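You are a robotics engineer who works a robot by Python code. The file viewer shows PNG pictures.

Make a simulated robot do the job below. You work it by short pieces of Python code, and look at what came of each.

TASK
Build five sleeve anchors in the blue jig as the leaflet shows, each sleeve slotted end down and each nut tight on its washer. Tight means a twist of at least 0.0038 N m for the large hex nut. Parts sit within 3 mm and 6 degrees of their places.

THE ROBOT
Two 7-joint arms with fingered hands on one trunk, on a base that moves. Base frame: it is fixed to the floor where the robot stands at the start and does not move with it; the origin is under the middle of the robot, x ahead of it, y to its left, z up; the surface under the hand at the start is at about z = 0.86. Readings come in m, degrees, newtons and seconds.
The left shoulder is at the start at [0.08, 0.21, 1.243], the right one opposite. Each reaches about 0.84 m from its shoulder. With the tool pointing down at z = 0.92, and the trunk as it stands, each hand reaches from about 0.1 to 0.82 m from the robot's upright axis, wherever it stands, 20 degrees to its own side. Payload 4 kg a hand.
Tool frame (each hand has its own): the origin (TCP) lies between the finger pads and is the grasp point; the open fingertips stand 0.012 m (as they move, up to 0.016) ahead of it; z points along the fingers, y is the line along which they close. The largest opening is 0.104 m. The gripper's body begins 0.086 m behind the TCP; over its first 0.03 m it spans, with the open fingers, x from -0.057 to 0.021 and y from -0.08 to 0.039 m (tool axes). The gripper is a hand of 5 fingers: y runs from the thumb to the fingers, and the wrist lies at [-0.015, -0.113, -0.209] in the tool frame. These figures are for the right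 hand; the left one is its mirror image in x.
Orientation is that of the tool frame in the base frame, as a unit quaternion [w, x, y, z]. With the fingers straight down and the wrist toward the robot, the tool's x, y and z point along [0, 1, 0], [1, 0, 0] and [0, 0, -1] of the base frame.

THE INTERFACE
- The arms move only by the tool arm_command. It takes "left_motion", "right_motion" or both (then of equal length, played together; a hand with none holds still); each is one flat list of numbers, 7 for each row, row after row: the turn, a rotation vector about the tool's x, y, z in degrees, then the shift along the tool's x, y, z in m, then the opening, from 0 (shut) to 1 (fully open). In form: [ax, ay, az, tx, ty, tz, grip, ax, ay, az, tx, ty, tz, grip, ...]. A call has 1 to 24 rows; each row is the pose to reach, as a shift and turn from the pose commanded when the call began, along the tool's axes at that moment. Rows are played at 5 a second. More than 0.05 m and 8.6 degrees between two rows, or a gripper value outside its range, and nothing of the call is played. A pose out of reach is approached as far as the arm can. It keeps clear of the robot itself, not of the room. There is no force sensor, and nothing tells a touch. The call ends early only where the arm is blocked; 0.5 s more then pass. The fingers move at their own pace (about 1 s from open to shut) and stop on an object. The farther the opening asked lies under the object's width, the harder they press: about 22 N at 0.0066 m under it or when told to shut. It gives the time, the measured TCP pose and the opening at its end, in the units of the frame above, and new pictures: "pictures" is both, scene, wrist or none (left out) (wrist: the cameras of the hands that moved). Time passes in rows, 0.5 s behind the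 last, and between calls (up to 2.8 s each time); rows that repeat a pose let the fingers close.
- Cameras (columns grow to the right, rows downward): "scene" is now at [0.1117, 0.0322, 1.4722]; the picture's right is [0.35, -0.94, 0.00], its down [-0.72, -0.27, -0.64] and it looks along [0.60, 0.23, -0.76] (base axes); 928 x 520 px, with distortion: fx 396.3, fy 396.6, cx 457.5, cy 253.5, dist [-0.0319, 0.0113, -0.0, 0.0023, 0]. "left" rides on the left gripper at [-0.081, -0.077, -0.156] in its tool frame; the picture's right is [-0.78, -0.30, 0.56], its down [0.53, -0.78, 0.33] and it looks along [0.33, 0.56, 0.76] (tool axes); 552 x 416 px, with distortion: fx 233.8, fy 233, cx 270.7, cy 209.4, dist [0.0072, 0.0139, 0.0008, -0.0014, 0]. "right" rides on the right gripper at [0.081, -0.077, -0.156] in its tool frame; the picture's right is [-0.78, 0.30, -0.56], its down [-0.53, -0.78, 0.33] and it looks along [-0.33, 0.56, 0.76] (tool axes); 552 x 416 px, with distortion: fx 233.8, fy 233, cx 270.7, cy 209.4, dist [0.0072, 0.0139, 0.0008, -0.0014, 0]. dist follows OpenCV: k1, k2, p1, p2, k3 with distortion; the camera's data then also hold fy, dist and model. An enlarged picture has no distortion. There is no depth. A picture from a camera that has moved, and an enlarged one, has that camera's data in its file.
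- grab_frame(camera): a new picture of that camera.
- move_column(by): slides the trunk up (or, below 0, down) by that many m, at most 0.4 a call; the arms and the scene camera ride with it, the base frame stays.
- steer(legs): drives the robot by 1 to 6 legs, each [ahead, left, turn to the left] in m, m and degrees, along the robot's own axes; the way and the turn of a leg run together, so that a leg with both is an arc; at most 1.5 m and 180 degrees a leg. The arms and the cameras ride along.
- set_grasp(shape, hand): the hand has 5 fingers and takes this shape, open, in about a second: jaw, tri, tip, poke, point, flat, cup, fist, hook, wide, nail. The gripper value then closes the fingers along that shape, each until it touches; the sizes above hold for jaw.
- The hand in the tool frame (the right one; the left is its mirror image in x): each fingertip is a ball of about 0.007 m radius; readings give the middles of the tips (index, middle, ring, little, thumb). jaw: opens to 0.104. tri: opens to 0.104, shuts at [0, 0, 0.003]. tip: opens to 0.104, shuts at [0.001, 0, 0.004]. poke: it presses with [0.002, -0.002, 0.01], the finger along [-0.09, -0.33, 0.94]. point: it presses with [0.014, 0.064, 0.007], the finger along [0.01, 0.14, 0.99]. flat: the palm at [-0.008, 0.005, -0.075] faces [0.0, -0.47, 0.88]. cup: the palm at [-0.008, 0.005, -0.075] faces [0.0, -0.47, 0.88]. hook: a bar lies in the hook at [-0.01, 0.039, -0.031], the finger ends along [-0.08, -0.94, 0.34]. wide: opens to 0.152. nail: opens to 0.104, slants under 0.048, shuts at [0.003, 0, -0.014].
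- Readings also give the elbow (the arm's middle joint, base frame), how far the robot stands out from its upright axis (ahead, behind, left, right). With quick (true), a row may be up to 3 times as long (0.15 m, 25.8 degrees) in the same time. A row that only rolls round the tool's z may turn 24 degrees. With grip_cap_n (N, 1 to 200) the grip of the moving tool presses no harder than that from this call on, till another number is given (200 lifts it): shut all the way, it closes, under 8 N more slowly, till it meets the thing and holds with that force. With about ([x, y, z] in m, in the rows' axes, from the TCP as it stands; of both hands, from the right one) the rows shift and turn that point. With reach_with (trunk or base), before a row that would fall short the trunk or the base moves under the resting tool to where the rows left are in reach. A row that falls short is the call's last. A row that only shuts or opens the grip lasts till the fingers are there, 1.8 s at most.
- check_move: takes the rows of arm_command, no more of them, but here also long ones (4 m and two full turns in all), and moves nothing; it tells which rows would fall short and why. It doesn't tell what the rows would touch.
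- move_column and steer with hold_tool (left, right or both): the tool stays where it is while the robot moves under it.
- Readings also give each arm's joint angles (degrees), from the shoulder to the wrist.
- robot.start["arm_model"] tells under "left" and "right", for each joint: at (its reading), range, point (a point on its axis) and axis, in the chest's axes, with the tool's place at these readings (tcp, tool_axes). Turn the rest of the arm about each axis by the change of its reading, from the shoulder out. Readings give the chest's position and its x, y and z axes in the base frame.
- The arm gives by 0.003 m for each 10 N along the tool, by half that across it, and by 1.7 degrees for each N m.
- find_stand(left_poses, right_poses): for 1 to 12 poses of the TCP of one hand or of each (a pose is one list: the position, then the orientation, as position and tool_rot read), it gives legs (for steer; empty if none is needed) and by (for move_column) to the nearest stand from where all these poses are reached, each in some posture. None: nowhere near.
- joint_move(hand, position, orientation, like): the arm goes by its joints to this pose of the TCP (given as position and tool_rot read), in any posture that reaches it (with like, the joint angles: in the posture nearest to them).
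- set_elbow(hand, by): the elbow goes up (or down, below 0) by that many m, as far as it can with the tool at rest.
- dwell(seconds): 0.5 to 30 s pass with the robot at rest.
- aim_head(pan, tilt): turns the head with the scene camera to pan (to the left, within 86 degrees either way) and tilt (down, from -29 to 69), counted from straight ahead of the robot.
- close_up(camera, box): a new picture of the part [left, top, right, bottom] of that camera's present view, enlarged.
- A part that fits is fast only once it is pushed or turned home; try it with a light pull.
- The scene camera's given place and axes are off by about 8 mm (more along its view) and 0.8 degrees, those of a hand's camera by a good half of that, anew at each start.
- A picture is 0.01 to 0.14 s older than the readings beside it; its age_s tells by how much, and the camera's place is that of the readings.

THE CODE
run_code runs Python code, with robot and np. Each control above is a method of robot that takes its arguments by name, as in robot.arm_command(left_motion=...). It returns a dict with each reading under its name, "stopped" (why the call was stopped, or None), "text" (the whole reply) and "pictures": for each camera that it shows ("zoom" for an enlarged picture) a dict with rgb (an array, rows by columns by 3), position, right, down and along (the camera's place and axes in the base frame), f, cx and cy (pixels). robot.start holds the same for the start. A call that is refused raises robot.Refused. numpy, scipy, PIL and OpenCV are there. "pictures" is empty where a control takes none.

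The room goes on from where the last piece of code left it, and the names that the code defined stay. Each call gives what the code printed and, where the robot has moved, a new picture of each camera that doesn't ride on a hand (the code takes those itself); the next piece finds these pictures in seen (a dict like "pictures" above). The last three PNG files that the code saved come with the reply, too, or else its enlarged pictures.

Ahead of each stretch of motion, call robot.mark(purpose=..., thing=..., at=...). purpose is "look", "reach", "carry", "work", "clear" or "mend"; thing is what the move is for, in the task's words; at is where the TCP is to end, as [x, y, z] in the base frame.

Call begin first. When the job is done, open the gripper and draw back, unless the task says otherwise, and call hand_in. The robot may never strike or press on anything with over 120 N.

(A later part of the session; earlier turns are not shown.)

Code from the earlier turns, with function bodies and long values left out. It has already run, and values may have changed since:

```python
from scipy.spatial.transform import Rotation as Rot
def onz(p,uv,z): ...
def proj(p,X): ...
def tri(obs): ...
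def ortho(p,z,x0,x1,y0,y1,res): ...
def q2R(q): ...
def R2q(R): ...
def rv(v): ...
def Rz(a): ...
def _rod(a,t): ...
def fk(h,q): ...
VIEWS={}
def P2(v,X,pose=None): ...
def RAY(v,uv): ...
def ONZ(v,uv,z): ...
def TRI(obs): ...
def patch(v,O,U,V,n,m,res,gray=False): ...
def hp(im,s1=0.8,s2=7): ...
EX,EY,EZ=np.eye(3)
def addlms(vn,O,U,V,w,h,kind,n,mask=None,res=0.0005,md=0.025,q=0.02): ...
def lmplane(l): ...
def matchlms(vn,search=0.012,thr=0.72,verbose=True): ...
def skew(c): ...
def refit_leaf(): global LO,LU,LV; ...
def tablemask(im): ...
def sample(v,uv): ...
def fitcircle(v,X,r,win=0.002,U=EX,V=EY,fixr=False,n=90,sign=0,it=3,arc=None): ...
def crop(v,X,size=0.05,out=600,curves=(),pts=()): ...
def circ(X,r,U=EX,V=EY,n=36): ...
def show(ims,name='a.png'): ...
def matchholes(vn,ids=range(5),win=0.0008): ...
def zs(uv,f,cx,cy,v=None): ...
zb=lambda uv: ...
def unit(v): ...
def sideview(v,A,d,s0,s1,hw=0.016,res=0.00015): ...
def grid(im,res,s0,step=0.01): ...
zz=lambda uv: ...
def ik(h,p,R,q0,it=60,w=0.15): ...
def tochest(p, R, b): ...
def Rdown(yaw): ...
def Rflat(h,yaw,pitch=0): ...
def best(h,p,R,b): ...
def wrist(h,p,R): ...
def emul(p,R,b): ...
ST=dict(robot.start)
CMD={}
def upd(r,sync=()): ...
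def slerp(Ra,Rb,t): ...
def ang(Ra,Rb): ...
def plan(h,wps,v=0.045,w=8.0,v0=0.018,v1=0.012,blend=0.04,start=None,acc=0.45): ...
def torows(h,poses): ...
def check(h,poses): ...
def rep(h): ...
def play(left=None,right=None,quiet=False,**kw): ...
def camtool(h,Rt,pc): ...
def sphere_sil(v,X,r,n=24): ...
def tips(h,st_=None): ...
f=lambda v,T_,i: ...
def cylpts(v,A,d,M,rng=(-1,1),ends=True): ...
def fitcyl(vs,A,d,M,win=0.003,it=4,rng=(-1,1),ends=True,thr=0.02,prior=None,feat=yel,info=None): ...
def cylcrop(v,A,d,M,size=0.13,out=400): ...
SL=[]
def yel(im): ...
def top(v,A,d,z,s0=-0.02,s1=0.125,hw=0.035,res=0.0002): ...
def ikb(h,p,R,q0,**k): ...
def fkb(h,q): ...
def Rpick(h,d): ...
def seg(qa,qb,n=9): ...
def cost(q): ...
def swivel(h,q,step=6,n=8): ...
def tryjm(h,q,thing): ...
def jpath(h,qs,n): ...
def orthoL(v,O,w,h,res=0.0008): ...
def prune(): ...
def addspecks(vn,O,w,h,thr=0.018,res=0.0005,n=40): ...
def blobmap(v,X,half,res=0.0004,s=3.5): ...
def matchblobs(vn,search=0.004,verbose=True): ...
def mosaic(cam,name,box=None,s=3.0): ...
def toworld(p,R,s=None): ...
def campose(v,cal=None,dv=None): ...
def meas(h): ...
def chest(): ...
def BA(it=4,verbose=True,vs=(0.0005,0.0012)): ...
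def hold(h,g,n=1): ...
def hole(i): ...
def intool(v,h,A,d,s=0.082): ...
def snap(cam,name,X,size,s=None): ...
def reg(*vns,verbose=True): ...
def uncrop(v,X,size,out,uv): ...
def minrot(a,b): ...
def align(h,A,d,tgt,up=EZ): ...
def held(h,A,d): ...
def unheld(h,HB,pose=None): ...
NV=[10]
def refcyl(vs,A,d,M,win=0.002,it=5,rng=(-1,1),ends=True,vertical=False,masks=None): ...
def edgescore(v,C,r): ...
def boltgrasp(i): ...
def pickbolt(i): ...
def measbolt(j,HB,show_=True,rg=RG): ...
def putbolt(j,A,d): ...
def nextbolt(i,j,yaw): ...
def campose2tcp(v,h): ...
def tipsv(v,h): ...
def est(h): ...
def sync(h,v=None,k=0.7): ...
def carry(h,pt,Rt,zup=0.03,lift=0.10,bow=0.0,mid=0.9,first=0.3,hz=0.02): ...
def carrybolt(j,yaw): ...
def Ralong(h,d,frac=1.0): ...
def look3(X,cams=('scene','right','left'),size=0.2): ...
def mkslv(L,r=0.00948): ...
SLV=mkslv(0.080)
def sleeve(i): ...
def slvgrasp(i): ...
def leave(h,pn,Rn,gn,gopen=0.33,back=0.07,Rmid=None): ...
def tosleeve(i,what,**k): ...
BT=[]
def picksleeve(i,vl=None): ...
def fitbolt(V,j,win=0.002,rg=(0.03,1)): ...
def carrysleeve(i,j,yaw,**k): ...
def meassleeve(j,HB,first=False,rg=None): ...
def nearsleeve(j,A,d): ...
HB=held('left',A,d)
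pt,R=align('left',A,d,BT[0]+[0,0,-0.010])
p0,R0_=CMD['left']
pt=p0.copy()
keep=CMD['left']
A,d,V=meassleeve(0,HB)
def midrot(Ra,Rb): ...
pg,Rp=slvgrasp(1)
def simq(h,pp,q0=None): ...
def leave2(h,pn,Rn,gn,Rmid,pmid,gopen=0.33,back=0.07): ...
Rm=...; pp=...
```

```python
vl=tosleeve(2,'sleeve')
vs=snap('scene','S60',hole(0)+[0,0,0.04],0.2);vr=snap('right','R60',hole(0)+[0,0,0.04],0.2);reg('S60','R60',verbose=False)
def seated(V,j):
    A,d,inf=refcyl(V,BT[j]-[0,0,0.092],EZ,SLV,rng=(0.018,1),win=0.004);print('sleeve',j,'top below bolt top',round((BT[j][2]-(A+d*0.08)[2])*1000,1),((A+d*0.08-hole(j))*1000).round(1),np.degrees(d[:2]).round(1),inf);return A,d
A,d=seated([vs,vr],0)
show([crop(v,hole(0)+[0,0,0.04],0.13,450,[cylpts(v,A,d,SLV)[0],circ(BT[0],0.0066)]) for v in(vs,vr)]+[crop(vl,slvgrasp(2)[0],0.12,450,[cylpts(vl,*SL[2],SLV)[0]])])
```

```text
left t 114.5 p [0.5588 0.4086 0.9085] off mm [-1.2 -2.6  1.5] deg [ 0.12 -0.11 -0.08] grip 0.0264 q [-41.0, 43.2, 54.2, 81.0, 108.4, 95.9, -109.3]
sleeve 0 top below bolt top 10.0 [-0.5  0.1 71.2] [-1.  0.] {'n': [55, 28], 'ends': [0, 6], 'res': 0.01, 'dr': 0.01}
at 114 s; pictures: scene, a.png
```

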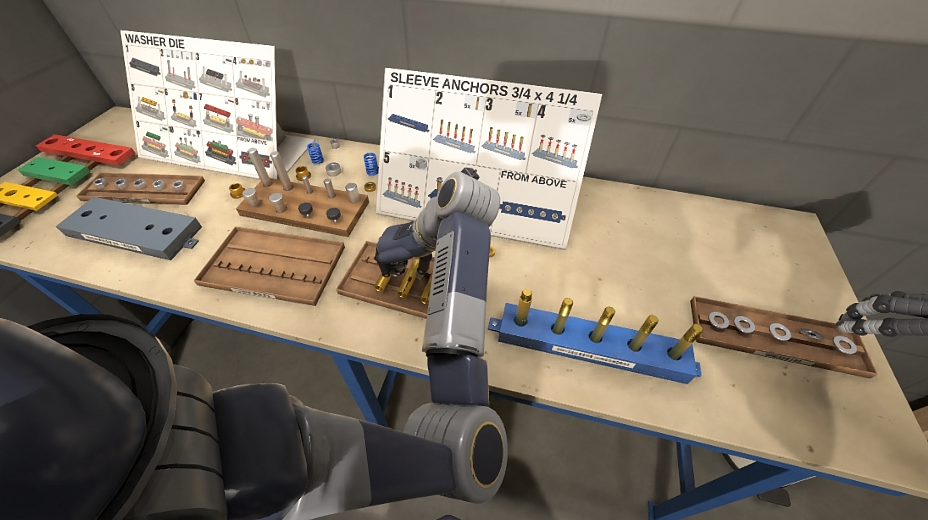

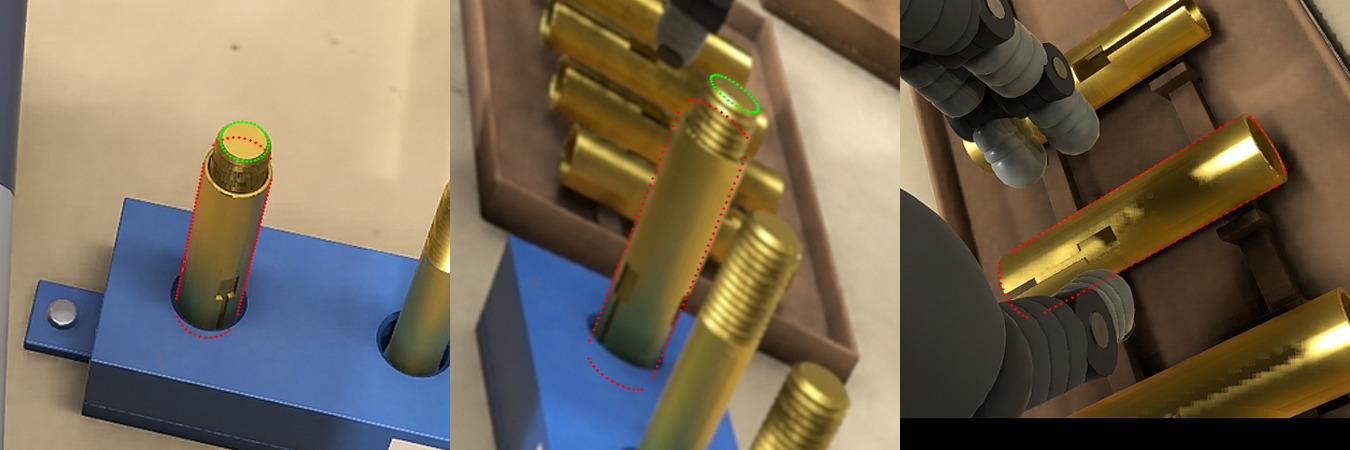

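```python
v=picksleeve(2);assert 0.010<ST['left_grip_width']<0.02
HB=carrysleeve(2,1,0,mid=0.8,first=0.25)
A,d,V=meassleeve(1,HB,True)
```

```text
left t 116.8 p [0.561  0.4116 0.8775] off mm [ 1.   0.4 -1.5] deg [ 0.12 -0.11 -0.08] grip 0.0096 q [-41.0, 40.9, 55.7, 77.9, 110.2, 92.6, -105.7]
[[-0.0077, 0.0066, 0.0019], [0.0084, 0.0055, 0.0008]] [-0.0013, -0.0025, -0.0015]
Traceback (most recent call last):
  File "code70", line 2, in <module>
    v=picksleeve(2);assert 0.010<ST['left_grip_width']<0.02
                           ^^^^^^^^^^^^^^^^^^^^^^^^^^^^^^^^
AssertionError
at 117 s; pictures: scene, 702_zoom.png
```

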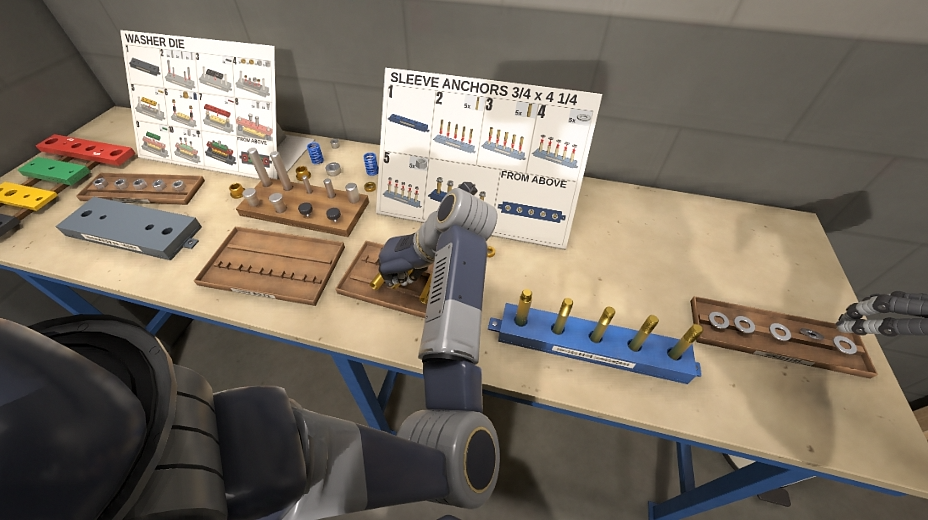

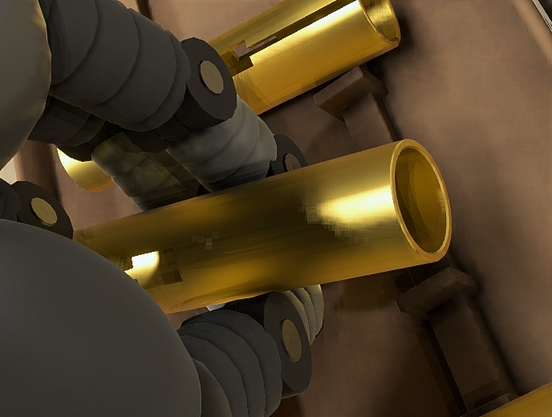

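```python
vl=mosaic('left','L61',[130,40,500,400],2.8);vs=mosaic('scene','S61',[320,200,520,340],6);vr=mosaic('right','R61',[120,0,258,104],6);reg('L61','S61','R61',verbose=False)
_,p,R=tipsv(vl,'left');print(p,ST['left_fingertips'])
v=VIEWS[f'L{NV[0]}']
best_=[]
for z in(-0.01,-0.02,-0.03):
  for ty in(-15,0,15):
    for tz in(-15,0,15):
        dd=R@rv([0,ty,tz])@np.array([-1.,0,0]);o,dr=RAY(v,(421,201));top_=o+dr*((p+R[:,2]*z-o)@R[:,2])/(dr@R[:,2])
        try: a,b,inf=fitcyl([vl],top_-dd*0.08,dd,SLV,rng=(0.025,1),win=0.005,it=6);a,b,inf=refcyl([vl],a,b,SLV,rng=(0.025,1))
        except Exception: continue
        best_.append((sum(inf['n'])/(0.05+inf['res']),a,b,inf))
best_.sort(key=lambda x:-x[0])
for x in best_[:4]: print(x[3],intool(vl,'left',x[1],x[2],0.037))
A,d=best_[0][1:3]
show([crop(v,p,0.16,520,[cylpts(v,A,d,SLV)[0],cylpts(v,*SL[1],SLV)[0],cylpts(v,*SL[3],SLV)[0]]) for v in(vl,vs,vr)])
```

```text
[0.5604 0.4118 0.8773] [[-0.0077, 0.0066, 0.0019], [0.0084, 0.0055, 0.0008], [0.0244, -0.0073, -0.06], [0.0362, -0.008, -0.0661], [-0.0013, -0.0025, -0.0015]]
{'n': [64], 'ends': [0, 13], 'res': 0.013, 'dr': -0.0} (array([-0.0003,  0.0057, -0.0212]), array([-0.943 , -0.3259, -0.0669]))
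{'n': [64], 'ends': [0, 13], 'res': 0.013, 'dr': -0.0} (array([-0.0003,  0.0057, -0.0212]), array([-0.943 , -0.3259, -0.067 ]))
{'n': [64], 'ends': [0, 13], 'res': 0.013, 'dr': -0.0} (array([-0.0003,  0.0057, -0.0212]), array([-0.943 , -0.3259, -0.067 ]))
{'n': [64], 'ends': [0, 13], 'res': 0.013, 'dr': -0.0} (array([-0.0003,  0.0057, -0.0212]), array([-0.943 , -0.3259, -0.0669]))
at 117 s; pictures: a.png
```

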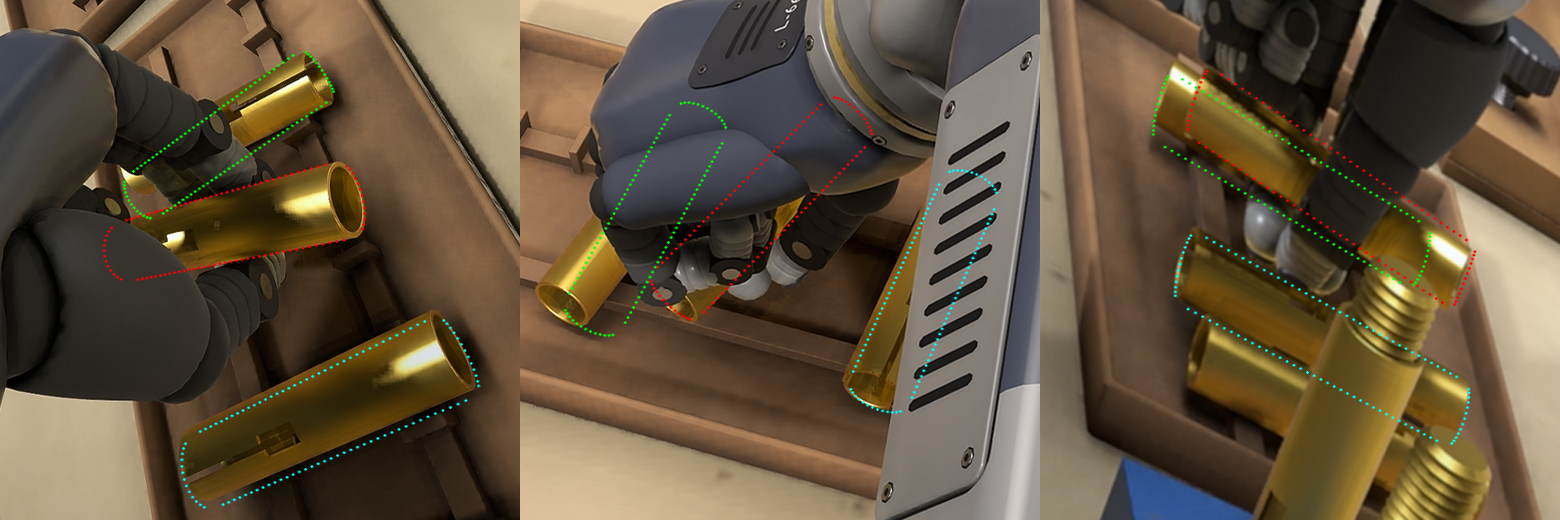

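```python
sync('left',vl);HB=held('left',A,d)
R=Rflat('left',-5);Rt=minrot(R@HB[1],EZ)@R;pt=BT[1]+[0,0,0.016]-Rt@HB[0];print(pt,Rt.round(2))
pp=carry('left',pt,Rt,zup=0.022,hz=0.0,mid=0.8,first=0.25);txt=check('left',pp+[(pt-[0,0,0.075],Rt,0)]);print(len(pp),txt);assert txt.startswith('every')
robot.mark(purpose='carry',thing='sleeve',at=list(pt));play(left=pp)
A,d,V=meassleeve(1,HB,True)
```

```text
[0.5673 0.1204 1.029 ] [[-0.1   0.07  0.99]
 [-0.32  0.94 -0.1 ]
 [-0.94 -0.33 -0.07]]
14 every row is in reach
left fingertips at the last pose, as now bent (base frame): [[0.572, 0.13, 0.96], [0.569, 0.124, 0.945], [0.506, 0.113, 0.938], [0.499, 0.109, 0.928], [0.567, 0.12, 0.957]]
left t 120.7 p [0.5699 0.1218 1.0284] off mm [ 2.6  1.4 -0.6] deg [-0.37  0.39 -0.15] grip 0.0029 q [-83.9, 27.5, 38.6, 84.1, 91.5, 79.2, -6.1]
tilt [1.  2.5] {'n': [83, 69, 62], 'ends': [5, 39], 'res': 0.024, 'dr': 0.01} in tool [  2.6   6.5 -20.6] [-16.5  -3.4] err [ 2.3  0.1 17. ]
at 121 s; pictures: scene, a.png
```

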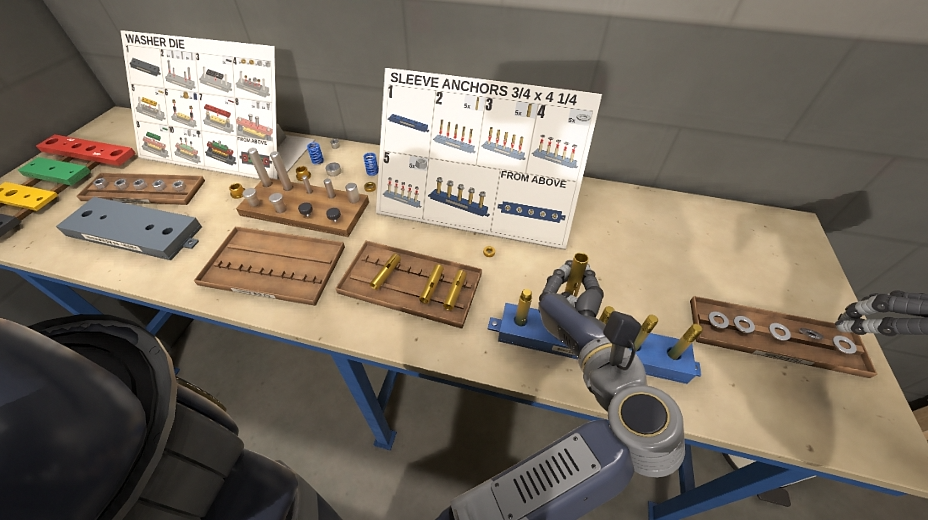

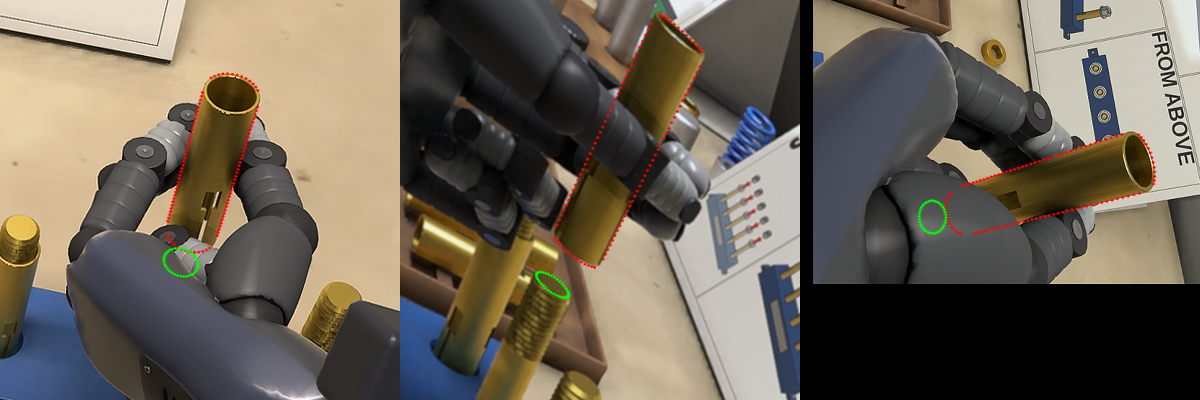

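```python
A,d,V=nearsleeve(1,A,d);print(ST['left_grip_width'])
show([crop(v,BT[1]+[0,0,0.005],0.08,450,[cylpts(v,A,d,SLV)[0],circ(BT[1],0.0066)]) for v in V[:2]],'b.png')
```

```text
tilt [-0.3  0.9] {'n': [86, 63, 60], 'ends': [2, 39], 'res': 0.021, 'dr': 0.01} in tool [  2.    6.1 -21. ] [-15.5  -3.6] err [-0.8 -1.1  3.8]
0.0029
at 122 s; pictures: scene, a.png, b.png
```

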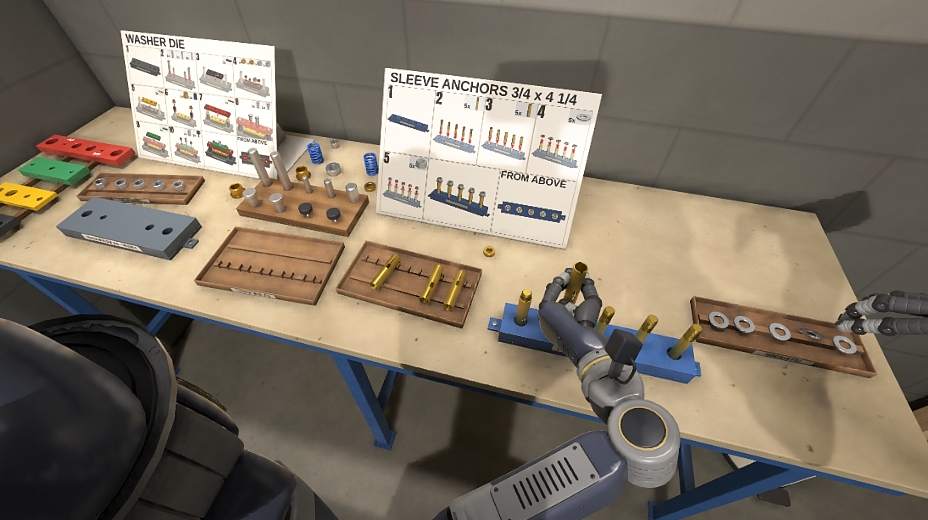

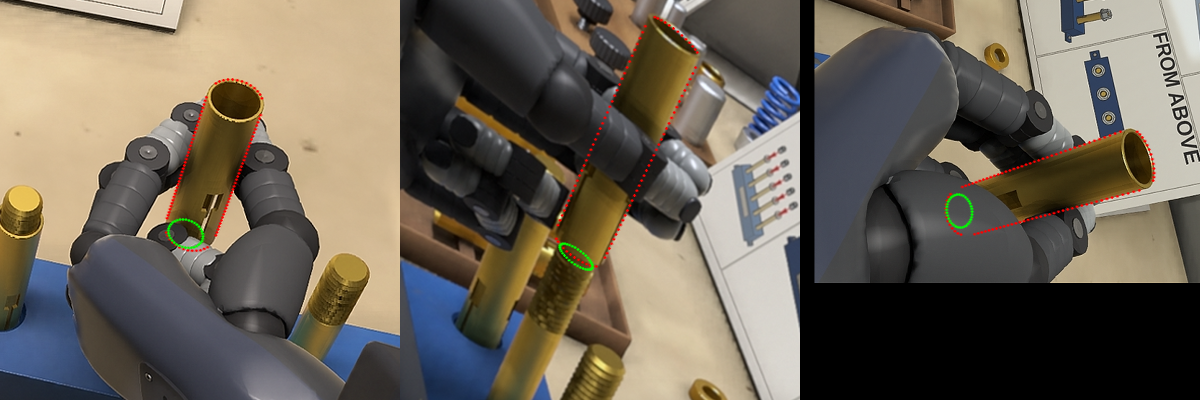

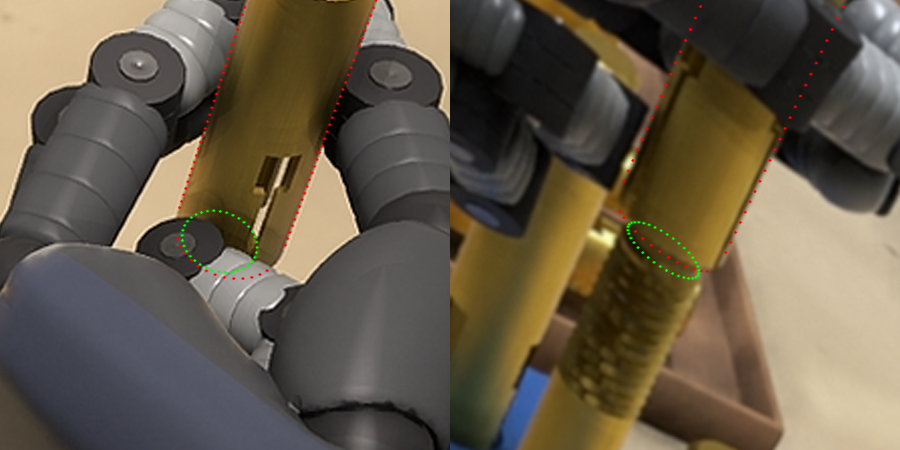

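```python
def feedsleeve(j,A,d,zend=0.936):
    HB=held('left',A,d);p1,R=align('left',A,d,BT[j]+[0,0,0.0015]);pt,R=align('left',A,d,BT[j]+[0,0,-0.010])
    play(left=[(p1,R,0)]+plan('left',[(pt,R)],v=0.004,v0=0.003,v1=0.004,start=(p1,R)),quiet=True)
    keep=CMD['left'];A,d,V=meassleeve(j,HB);CMD['left']=keep
    if not(A[2]-BT[j][2]<-0.006 and np.linalg.norm((A-BT[j])[:2])<0.003): raise RuntimeError('not entered')
    pt=keep[0].copy();pt[2]=zend
    play(left=plan('left',[(pt,keep[1])],v=0.015,v0=0.008,v1=0.007))
    keep=CMD['left'];A,d,V=meassleeve(j,HB);CMD['left']=keep
feedsleeve(1,A,d,0.951)
```

```text
tilt [0.6 1.5] {'n': [84, 59, 62], 'ends': [0, 39], 'res': 0.022, 'dr': -0.0} in tool [  2.9   6.3 -21.8] [-14.1  -3.2] err [ -1.6  -1.3 -11. ]
left t 124.8 p [0.5672 0.1209 0.9497] off mm [-0.1  0.2 -1.3] deg [-0.03  0.03 -0.04] grip 0.0019 q [-83.1, 23.0, 38.1, 71.2, 88.5, 78.5, 8.5]
tilt [-0.5  0.5] {'n': [88, 66, 60], 'ends': [2, 39], 'res': 0.03, 'dr': -0.01} in tool [  2.3   6.3 -21.9] [-15.1  -4.2] err [ -0.7  -0.  -64.5]
at 125 s; pictures: scene, a.png
```

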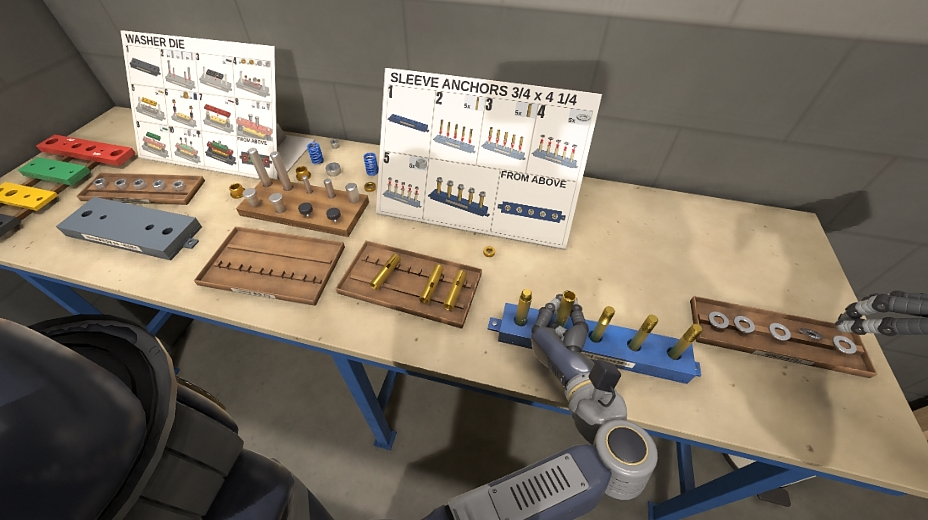

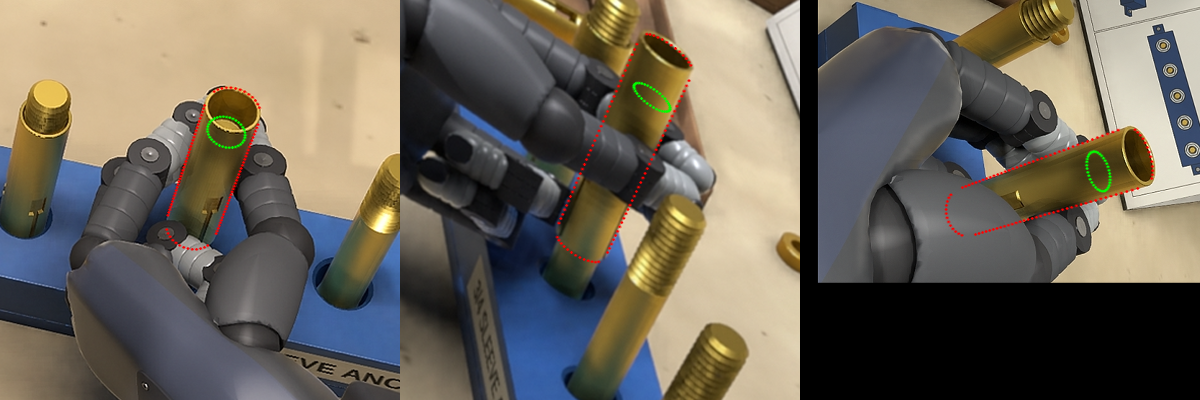

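```python
vs=mosaic('scene','S70',[335,225,490,330],6);reg('S70',verbose=False)
def refit_lying(V,A,d,rg=(-1,1)):
    def pr(A_,d_,U,V_,Pm,pe):
        return np.vstack([Pm,[0,0,30,0,0,0,0],[0,0,0,2*U[2],2*V_[2],0,0]]),np.r_[pe,30*(0.8787-A_[2]),-2*d_[2]]
    A,d,inf=fitcyl(V,A,d,SLV,win=0.007,it=7,prior=pr,rng=rg)
    A2,d2,inf=refcyl(V,A,d,SLV,rng=rg,win=0.0015)
    if len(V)==1:
        A2,B2=[ONZ(V[0],P2(V[0],X),0.8787) for X in(A2,A2+d2*0.08)];d2=unit(B2-A2);A2=(A2+B2)/2-d2*0.04
    return A2,d2,inf
for i in(1,3,4):
    A,d=SL[i]
    if i==1: A=A+[0,0.009,0];d=Rz(-7)@d
    A,d,inf=refit_lying([vs],A,d);print(i,A-SL[i][0],np.degrees(np.arctan2(d[1],d[0])).round(1),inf);SL[i]=(A,d)
show([crop(vs,[0.56,0.40,0.88],0.27,700,[cylpts(vs,*SL[i],SLV)[0] for i in(1,3,4)])])
def slvgrasp(i):
    A,d,s=sleeve(i);return A+d*s+[0,0,0.002],Rpick('left',d)
pg,Rp=slvgrasp(3);sync('left');p0,R0_=CMD['left'];CMD['left']=(p0+R0_[:,1]*0.004,R0_)
pp=leave('left',pg+[0,0,0.028],Rp,0.26,gopen=0.37,back=0.09);CMD['left']=(p0,R0_);txt=check('left',pp+[(pg,Rp,0.27)]);assert txt.startswith('every'),txt
robot.mark(purpose='clear',thing='sleeve',at=list(p0));play(left=hold('left',0.37),quiet=True)
robot.mark(purpose='reach',thing='sleeve',at=list(pg));play(left=pp[1:])
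vl=mosaic('left','L71',[130,0,552,416],2.7);reg('L71',verbose=False)
for i in(1,3,4):
    A,d,inf=refcyl([vs,vl],*SL[i],SLV,win=0.003);print(i,A-SL[i][0],d,inf)
show([crop(vl,pg,0.2,700,[cylpts(vl,*SL[i],SLV)[0] for i in(1,3,4)])],'b.png')
```

```text
1 [0.0006 0.0108 0.    ] -5.2 {'n': [96], 'ends': [13, 10], 'res': 0.007, 'dr': -0.0}
3 [0.0003 0.0022 0.    ] 3.2 {'n': [97], 'ends': [13, 13], 'res': 0.007, 'dr': -0.0}
4 [0.0002 0.0023 0.0001] 3.1 {'n': [95], 'ends': [13, 12], 'res': 0.01, 'dr': -0.0}
left t 130.0 p [0.5618 0.3667 0.9092] off mm [-1.6 -0.6  0.5] deg [0.11 0.12 0.1 ] grip 0.026 q [-47.5, 47.6, 58.9, 78.2, 102.7, 95.6, -105.2]
1 [-0.0003 -0.0004  0.0007] [ 0.9961 -0.0884 -0.007 ] {'n': [99, 69], 'ends': [13, 23], 'res': 0.016, 'dr': 0.01}
3 [-0.0002 -0.0001  0.0003] [0.9985 0.0538 0.0029] {'n': [95, 76], 'ends': [19, 26], 'res': 0.017, 'dr': 0.01}
4 [-0.0002 -0.0001  0.0004] [0.9986 0.0537 0.0023] {'n': [94, 100], 'ends': [25, 25], 'res': 0.022, 'dr': 0.02}
at 130 s; pictures: scene, a.png, b.png
```

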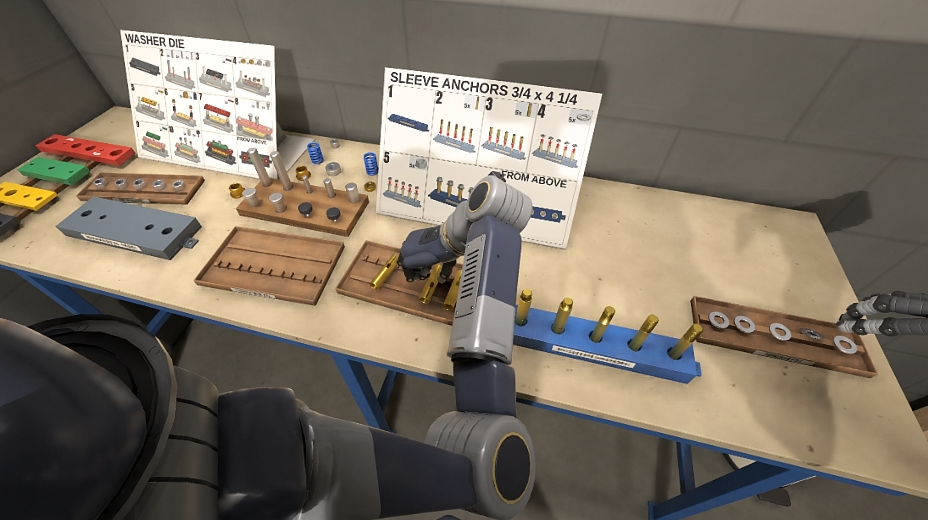

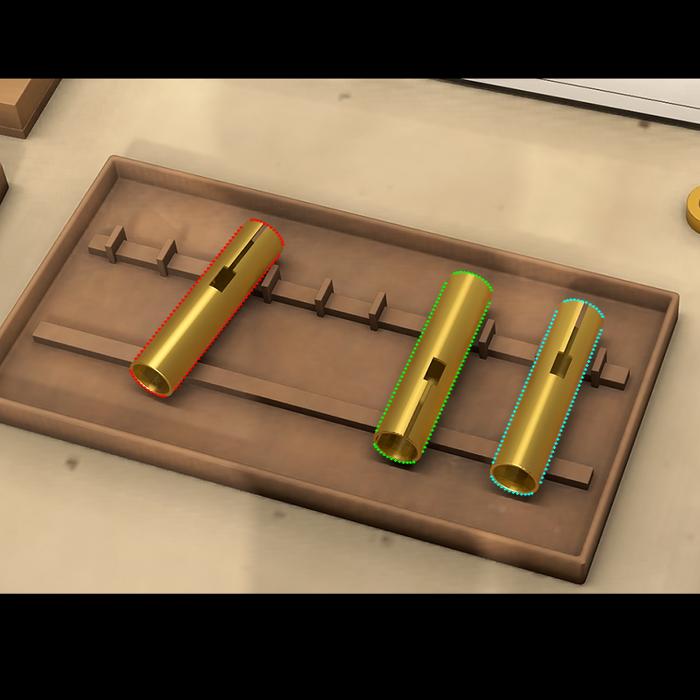

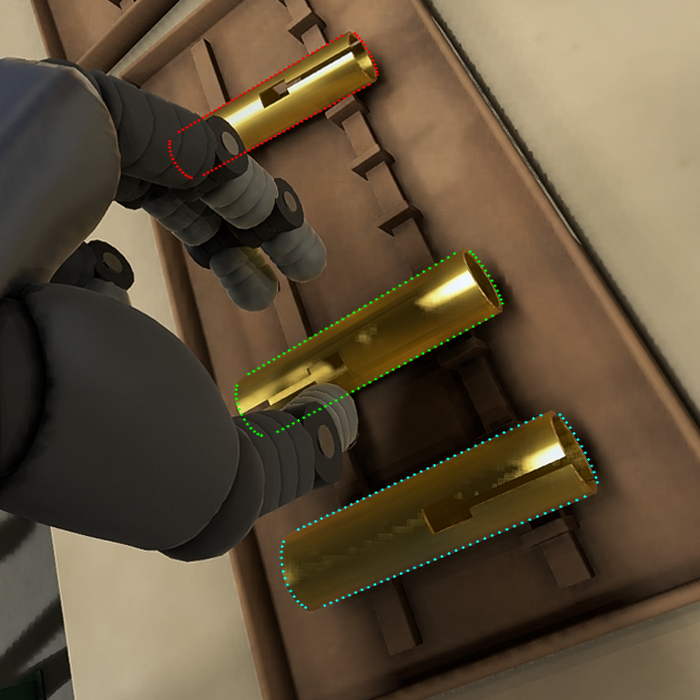

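```python
v=picksleeve(3,vl);show([v['rgb']],'b.png');assert 0.011<ST['left_grip_width']<0.02
HB=carrysleeve(3,2,-5,mid=0.8,first=0.25)
A,d,V=meassleeve(2,HB,True)
```

```text
left t 132.5 p [0.5641 0.3674 0.8805] off mm [ 0.7  0.1 -0.2] deg [0.11 0.   0.1 ] grip 0.0146 q [-47.6, 45.4, 60.5, 75.7, 104.5, 92.8, -101.9]
[[-0.0096, 0.0129, 0.0041], [0.0101, 0.0138, 0.0037]] [0.0001, -0.0157, 0.0036]
left t 136.1 p [0.551  0.0687 1.0258] off mm [-1.8  2.1 -1.2] deg [-0.25 -0.15  0.05] grip 0.0145 q [-83.8, 31.0, 34.3, 66.4, 73.3, 84.6, -2.3]
tilt [-0.4 -3.1] {'n': [84, 61, 60], 'ends': [7, 39], 'res': 0.017, 'dr': 0.0} in tool [ 0.1 -0.   1.4] [-3.4  0.1] err [-0.9  3.4 13.1]
at 136 s; pictures: scene, b.png, a.png
```

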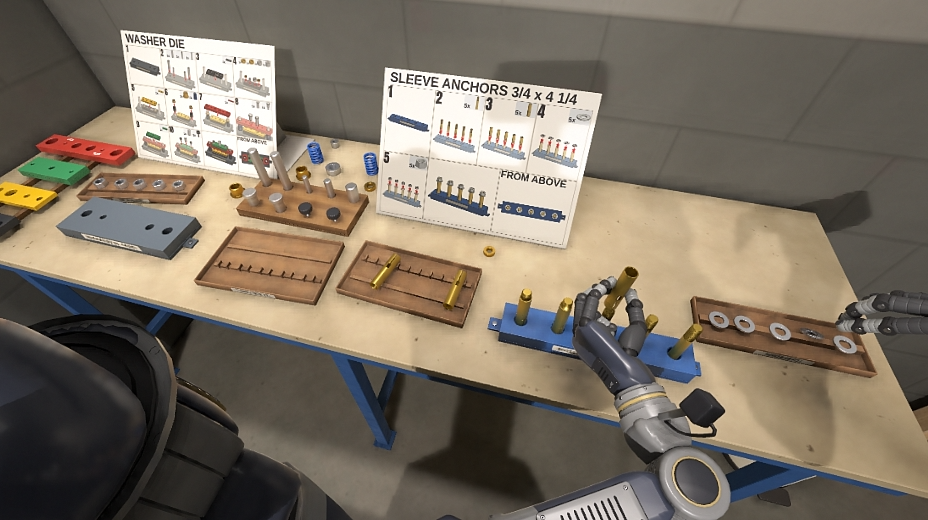

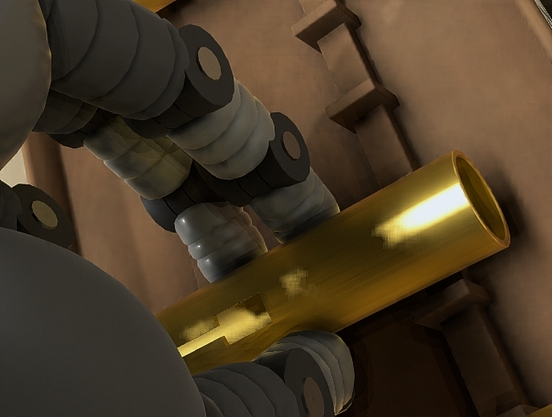

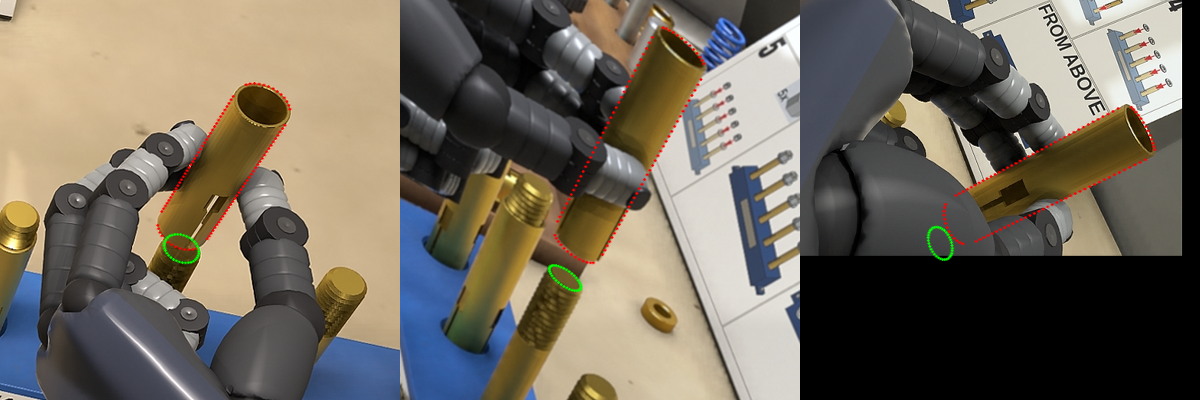

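```python
A,d,V=nearsleeve(2,A,d);assert np.linalg.norm((A-BT[2])[:2])<0.003
feedsleeve(2,A,d,0.937)
```

```text
tilt [ 0.3 -0.1] {'n': [85, 58, 60], 'ends': [5, 39], 'res': 0.019, 'dr': -0.0} in tool [-0.   0.   1.4] [-3.4  0.3] err [-0.3 -0.8  4.4]
tilt [1.2 3.9] {'n': [83, 68, 59], 'ends': [8, 39], 'res': 0.021, 'dr': 0.0} in tool [ 0.5 -0.1  1.6] [0.5 1.3] err [ 1.1 -2.8 -8.2]
Traceback (most recent call last):
  File "code77", line 3, in <module>
    feedsleeve(2,A,d,0.937)
    ~~~~~~~~~~^^^^^^^^^^^^^
  File "code74", line 6, in feedsleeve
    if not(A[2]-BT[j][2]<-0.006 and np.linalg.norm((A-BT[j])[:2])<0.003): raise RuntimeError('not entered')
                                                                          ^^^^^^^^^^^^^^^^^^^^^^^^^^^^^^^^^
RuntimeError: not entered
at 138 s; pictures: scene, a.png
```

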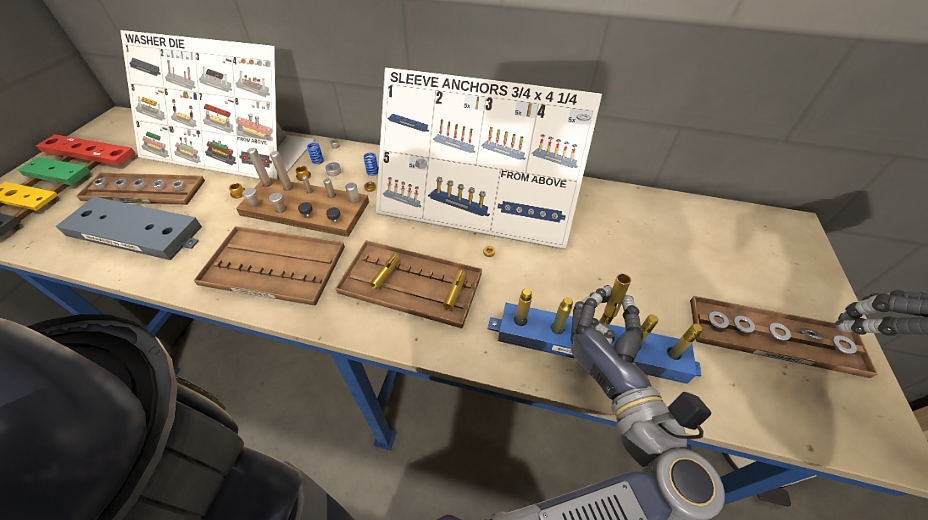

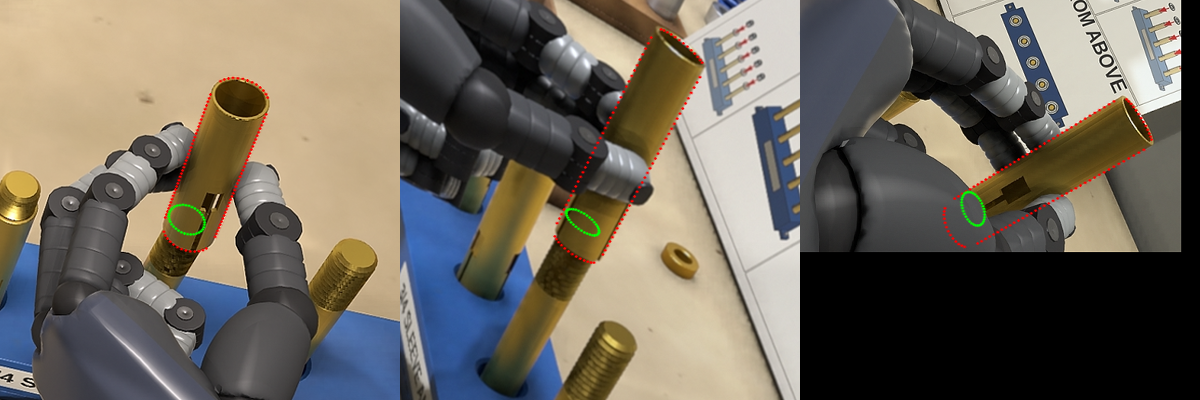

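```python
V=[VIEWS[f'{c}{NV[0]}'] for c in 'SRL'];keep=CMD['left'];sync('left',V[2]);pm=CMD['left'];CMD['left']=keep
A,d,inf=refcyl(V,BT[2]+[0.0011,-0.0028,-0.0082],unit([0.021,0.068,1]),SLV,rng=[(-1,1),(-1,1),(0.02,1)]);print(fitbolt(V[:2],2,0.003,(0.03,0.09)))
HB=(pm[1].T@(A-pm[0]),pm[1].T@d)
Q=slerp(np.eye(3),minrot(d,EZ),0.6);pt=keep[0]+[-0.0008,0.0003,0.003]
robot.mark(purpose='mend',thing='sleeve',at=list(pt))
play(left=plan('left',[(pt,Q@keep[1])],v=0.003,w=1.5,v0=0.003,v1=0.003))
keep=CMD['left'];A,d,V=meassleeve(2,HB);CMD['left']=keep;print(fitbolt(V[:2],2,0.003,(0.03,0.09)))
```

```text
(array([0.5552, 0.0639, 0.9756]), array([ 0.0096, -0.0288,  0.9995]), {'n': [25, 60], 'ends': [0, 0], 'res': 0.025, 'dr': -0.01})
left t 138.7 p [0.553  0.0667 1.0069] off mm [ 1.4 -0.2  0.9] deg [-0.19 -0.17 -0.01] grip 0.0141 q [-82.9, 30.8, 34.2, 62.8, 73.1, 84.8, 2.6]
tilt [0.6 1.2] {'n': [85, 65, 59], 'ends': [6, 39], 'res': 0.021, 'dr': 0.0} in tool [-0.3  0.1  1.4] [-0.1  1.4] err [ 0.3 -0.3 -5.9]
(array([0.5542, 0.0664, 0.9757]), array([-0.0005, -0.0069,  1.    ]), {'n': [23, 59], 'ends': [0, 0], 'res': 0.02, 'dr': -0.01})
at 139 s; pictures: scene, a.png
```

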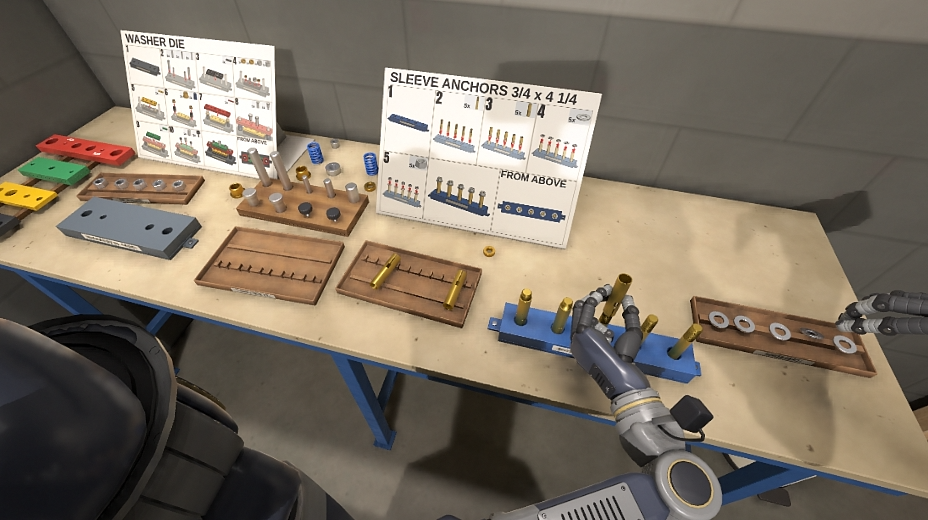

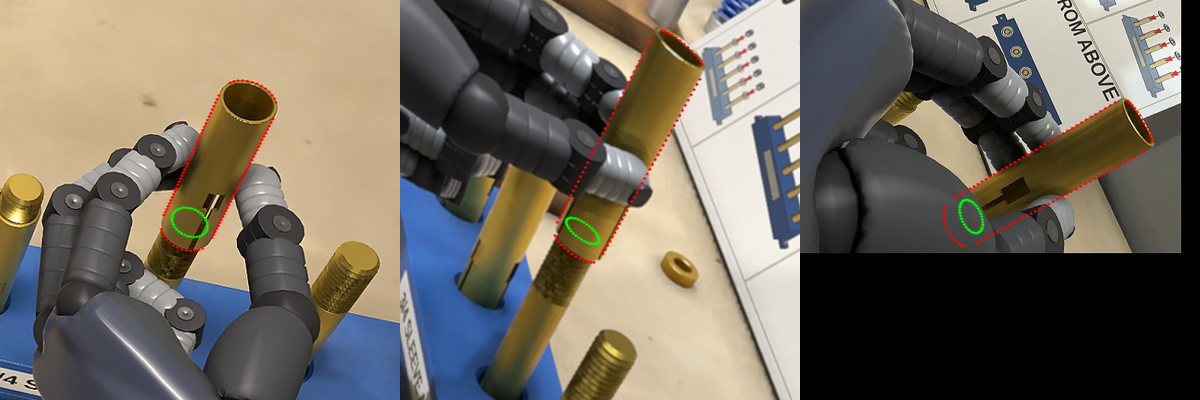

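```python
sync('left',V[2]);HB=held('left',A,d)
p1,R=align('left',A,d,BT[2]+[0,0,-0.006]);pt=p1-[0,0,0.013]
robot.mark(purpose='carry',thing='sleeve',at=list(pt))
play(left=[(p1,R,0)]+plan('left',[(pt,R)],v=0.004,v0=0.003,v1=0.004,start=(p1,R)))
keep=CMD['left'];A,d,V=meassleeve(2,HB);CMD['left']=keep
if A[2]-BT[2][2]<-0.016 and np.linalg.norm((A-BT[2])[:2])<0.0025 and np.linalg.norm(d[:2])<0.04:
    pt=keep[0].copy();pt[2]=0.937
    play(left=plan('left',[(pt,keep[1])],v=0.012,v0=0.006,v1=0.007))
    keep=CMD['left'];A,d,V=meassleeve(2,HB);CMD['left']=keep
```

```text
left t 140.0 p [0.5527 0.0659 0.993 ] off mm [ 0.3 -0.7 -1. ] deg [0.5  0.03 0.08] grip 0.0144 q [-82.4, 30.4, 33.9, 59.8, 71.9, 85.5, 4.8]
tilt [-1.1 -1.6] {'n': [80, 71, 60], 'ends': [7, 39], 'res': 0.022, 'dr': -0.0} in tool [0.4 0.1 1.5] [-1.3  0.3] err [ -0.    0.8 -19. ]
left t 141.6 p [0.5526 0.067  0.9356] off mm [ 0.2  0.4 -1.4] deg [ 0.42  0.03 -0.  ] grip 0.0146 q [-79.2, 31.1, 33.6, 47.1, 70.4, 86.7, 16.4]
tilt [ 0.2 -0.7] {'n': [84, 69, 60], 'ends': [7, 39], 'res': 0.022, 'dr': -0.0} in tool [0.4 0.1 1.7] [-0.4  1.6] err [  0.3   0.7 -76.7]
at 142 s; pictures: scene, a.png
```

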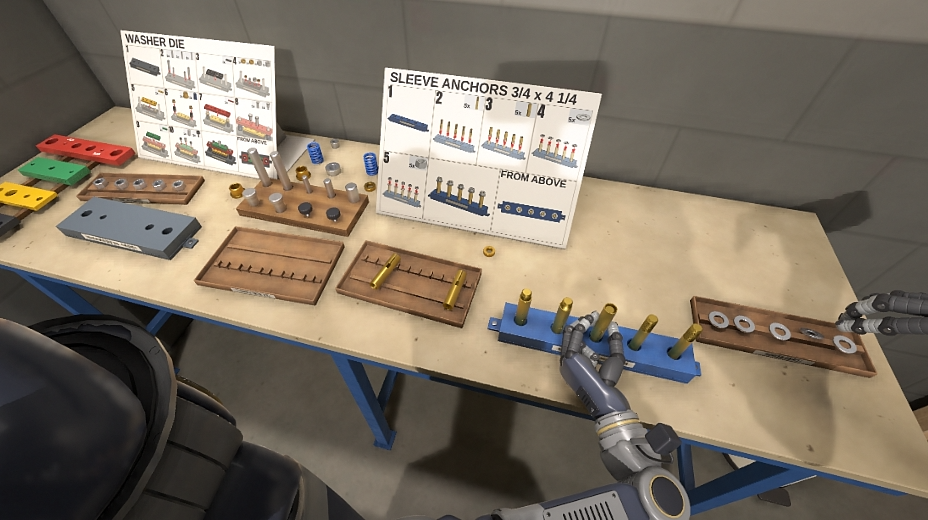

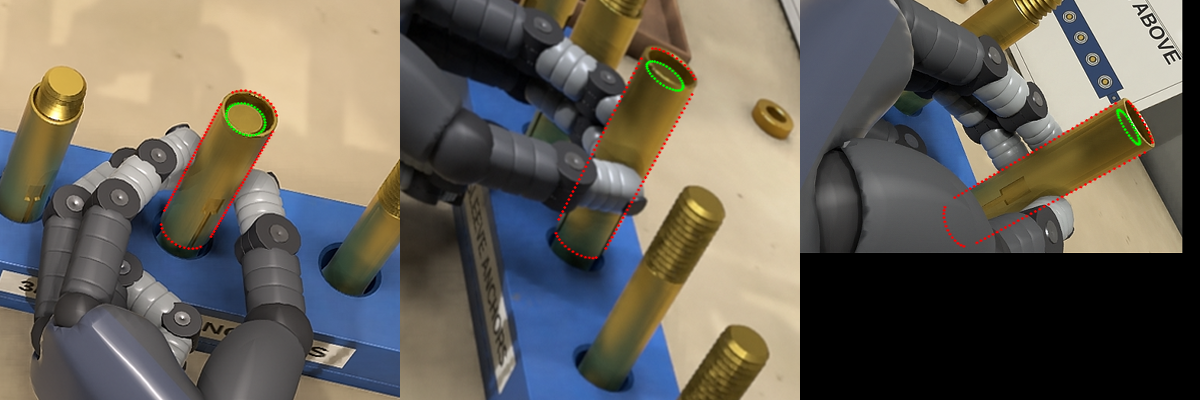

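```python
def rimz(v,j,r=0.0095,z0=0.002,z1=0.02):
    """depth of a sleeve's top under the bolt's top, by its near outer edge and far rim"""
    R,t=campose(v);w=t-BT[j];w[2]=0;w=unit(w);n=np.cross(EZ,w);sc=[];zs_=np.arange(z0,z1,0.0001)
    for dz in zs_:
        C=BT[j]-[0,0,dz];th=np.radians(np.linspace(-70,70,29));D=np.cos(th)[:,None]*w+np.sin(th)[:,None]*n
        g=lambda rr:sample(v,P2(v,(C+D*rr)[None]))[0].sum(1)
        sc.append(np.mean(g(0.0088)-g(0.0074)))
    return round(zs_[int(np.argmax(sc))]*1000,1)
print([rimz(v,j) for v in V[:2] for j in(0,1)],rimz(VIEWS['S60'],0))
pg,Rp=slvgrasp(1);ph=pg+[0,0,0.028]
p0,R0_=CMD['left'];a=p0-unit([*R0_[:2,2],0])*0.07+[0,0,0.015];b=a+[0.0,0.03,0.08]
qb=simq('left',plan('left',[(a,R0_),(b,R0_)]))[-1];print(qb.round())
def viapath(h,qa,qs,n=10):
    out=[]
    for a_,b_ in zip([qa]+qs[:-1],qs):
        for t in np.linspace(0,1,n+1)[1:]:
            p,R,_=fkb(h,np.array(a_)+(np.array(b_)-a_)*t);out.append((p,Rot.from_matrix(R).as_matrix()))
    return out
for s in([58,76,-102,58,-57,73,84],[44,46,-32,58,-120,105,85],[55,60,-70,58,-85,90,88]):
    qe,e,m=ikb('left',pg+[0,0,0.09],Rp,s,it=6);vp=viapath('left',qb,[qe]);print(qe.round(),np.array([x[0] for x in vp]).round(2).tolist())
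    pp=plan('left',[(a,R0_),(b,R0_)]+vp+[(ph,Rp)],v=0.048,w=8.3,blend=0.02);print(len(pp),check('left',pp+[(pg,Rp,0.27)]).split('\n')[0][:130])
show([crop(v,BT[j]-[0,0,0.01],0.05,300) for v in V[:1] for j in(0,1)])
```

```text
[np.float64(13.5), np.float64(14.1), np.float64(13.5), np.float64(2.0)] 13.4
[-95.  19.  33.  82.  78.  94.  -6.]
[ 57.  85. -97.  59. -53.  85.  83.] [[0.5, 0.1, 1.14], [0.49, 0.1, 1.24], [0.46, 0.11, 1.34], [0.42, 0.1, 1.39], [0.39, 0.07, 1.4], [0.4, 0.04, 1.35], [0.45, 0.04, 1.26], [0.52, 0.11, 1.15], [0.57, 0.25, 1.05], [0.56, 0.46, 0.97]]
42 left hand would fall short: row 23, 24 (row 23: joint 1 at its end (1 is at the shoulder); short by 0.018 m and 120.0 degrees; ano
[  43.   57.  -32.   59. -113.  115.   87.] [[0.49, 0.14, 1.13], [0.47, 0.16, 1.22], [0.44, 0.16, 1.28], [0.41, 0.14, 1.31], [0.4, 0.11, 1.3], [0.43, 0.08, 1.25], [0.48, 0.1, 1.17], [0.54, 0.17, 1.09], [0.58, 0.3, 1.02], [0.56, 0.46, 0.97]]
42 left hand would fall short: row 23, 24 (row 23: joint 1 at its end (1 is at the shoulder); short by 0.018 m and 121.0 degrees; ano
[ 55.  69. -68.  59. -82. 100.  89.] [[0.5, 0.12, 1.13], [0.49, 0.14, 1.23], [0.46, 0.14, 1.3], [0.42, 0.13, 1.35], [0.4, 0.1, 1.35], [0.42, 0.07, 1.3], [0.47, 0.08, 1.22], [0.53, 0.15, 1.13], [0.57, 0.28, 1.04], [0.56, 0.46, 0.97]]
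42 left hand would fall short: row 23, 24 (row 23: joint 1 at its end (1 is at the shoulder); short by 0.018 m and 120.0 degrees; ano
at 142 s; pictures: scene, a.png
```

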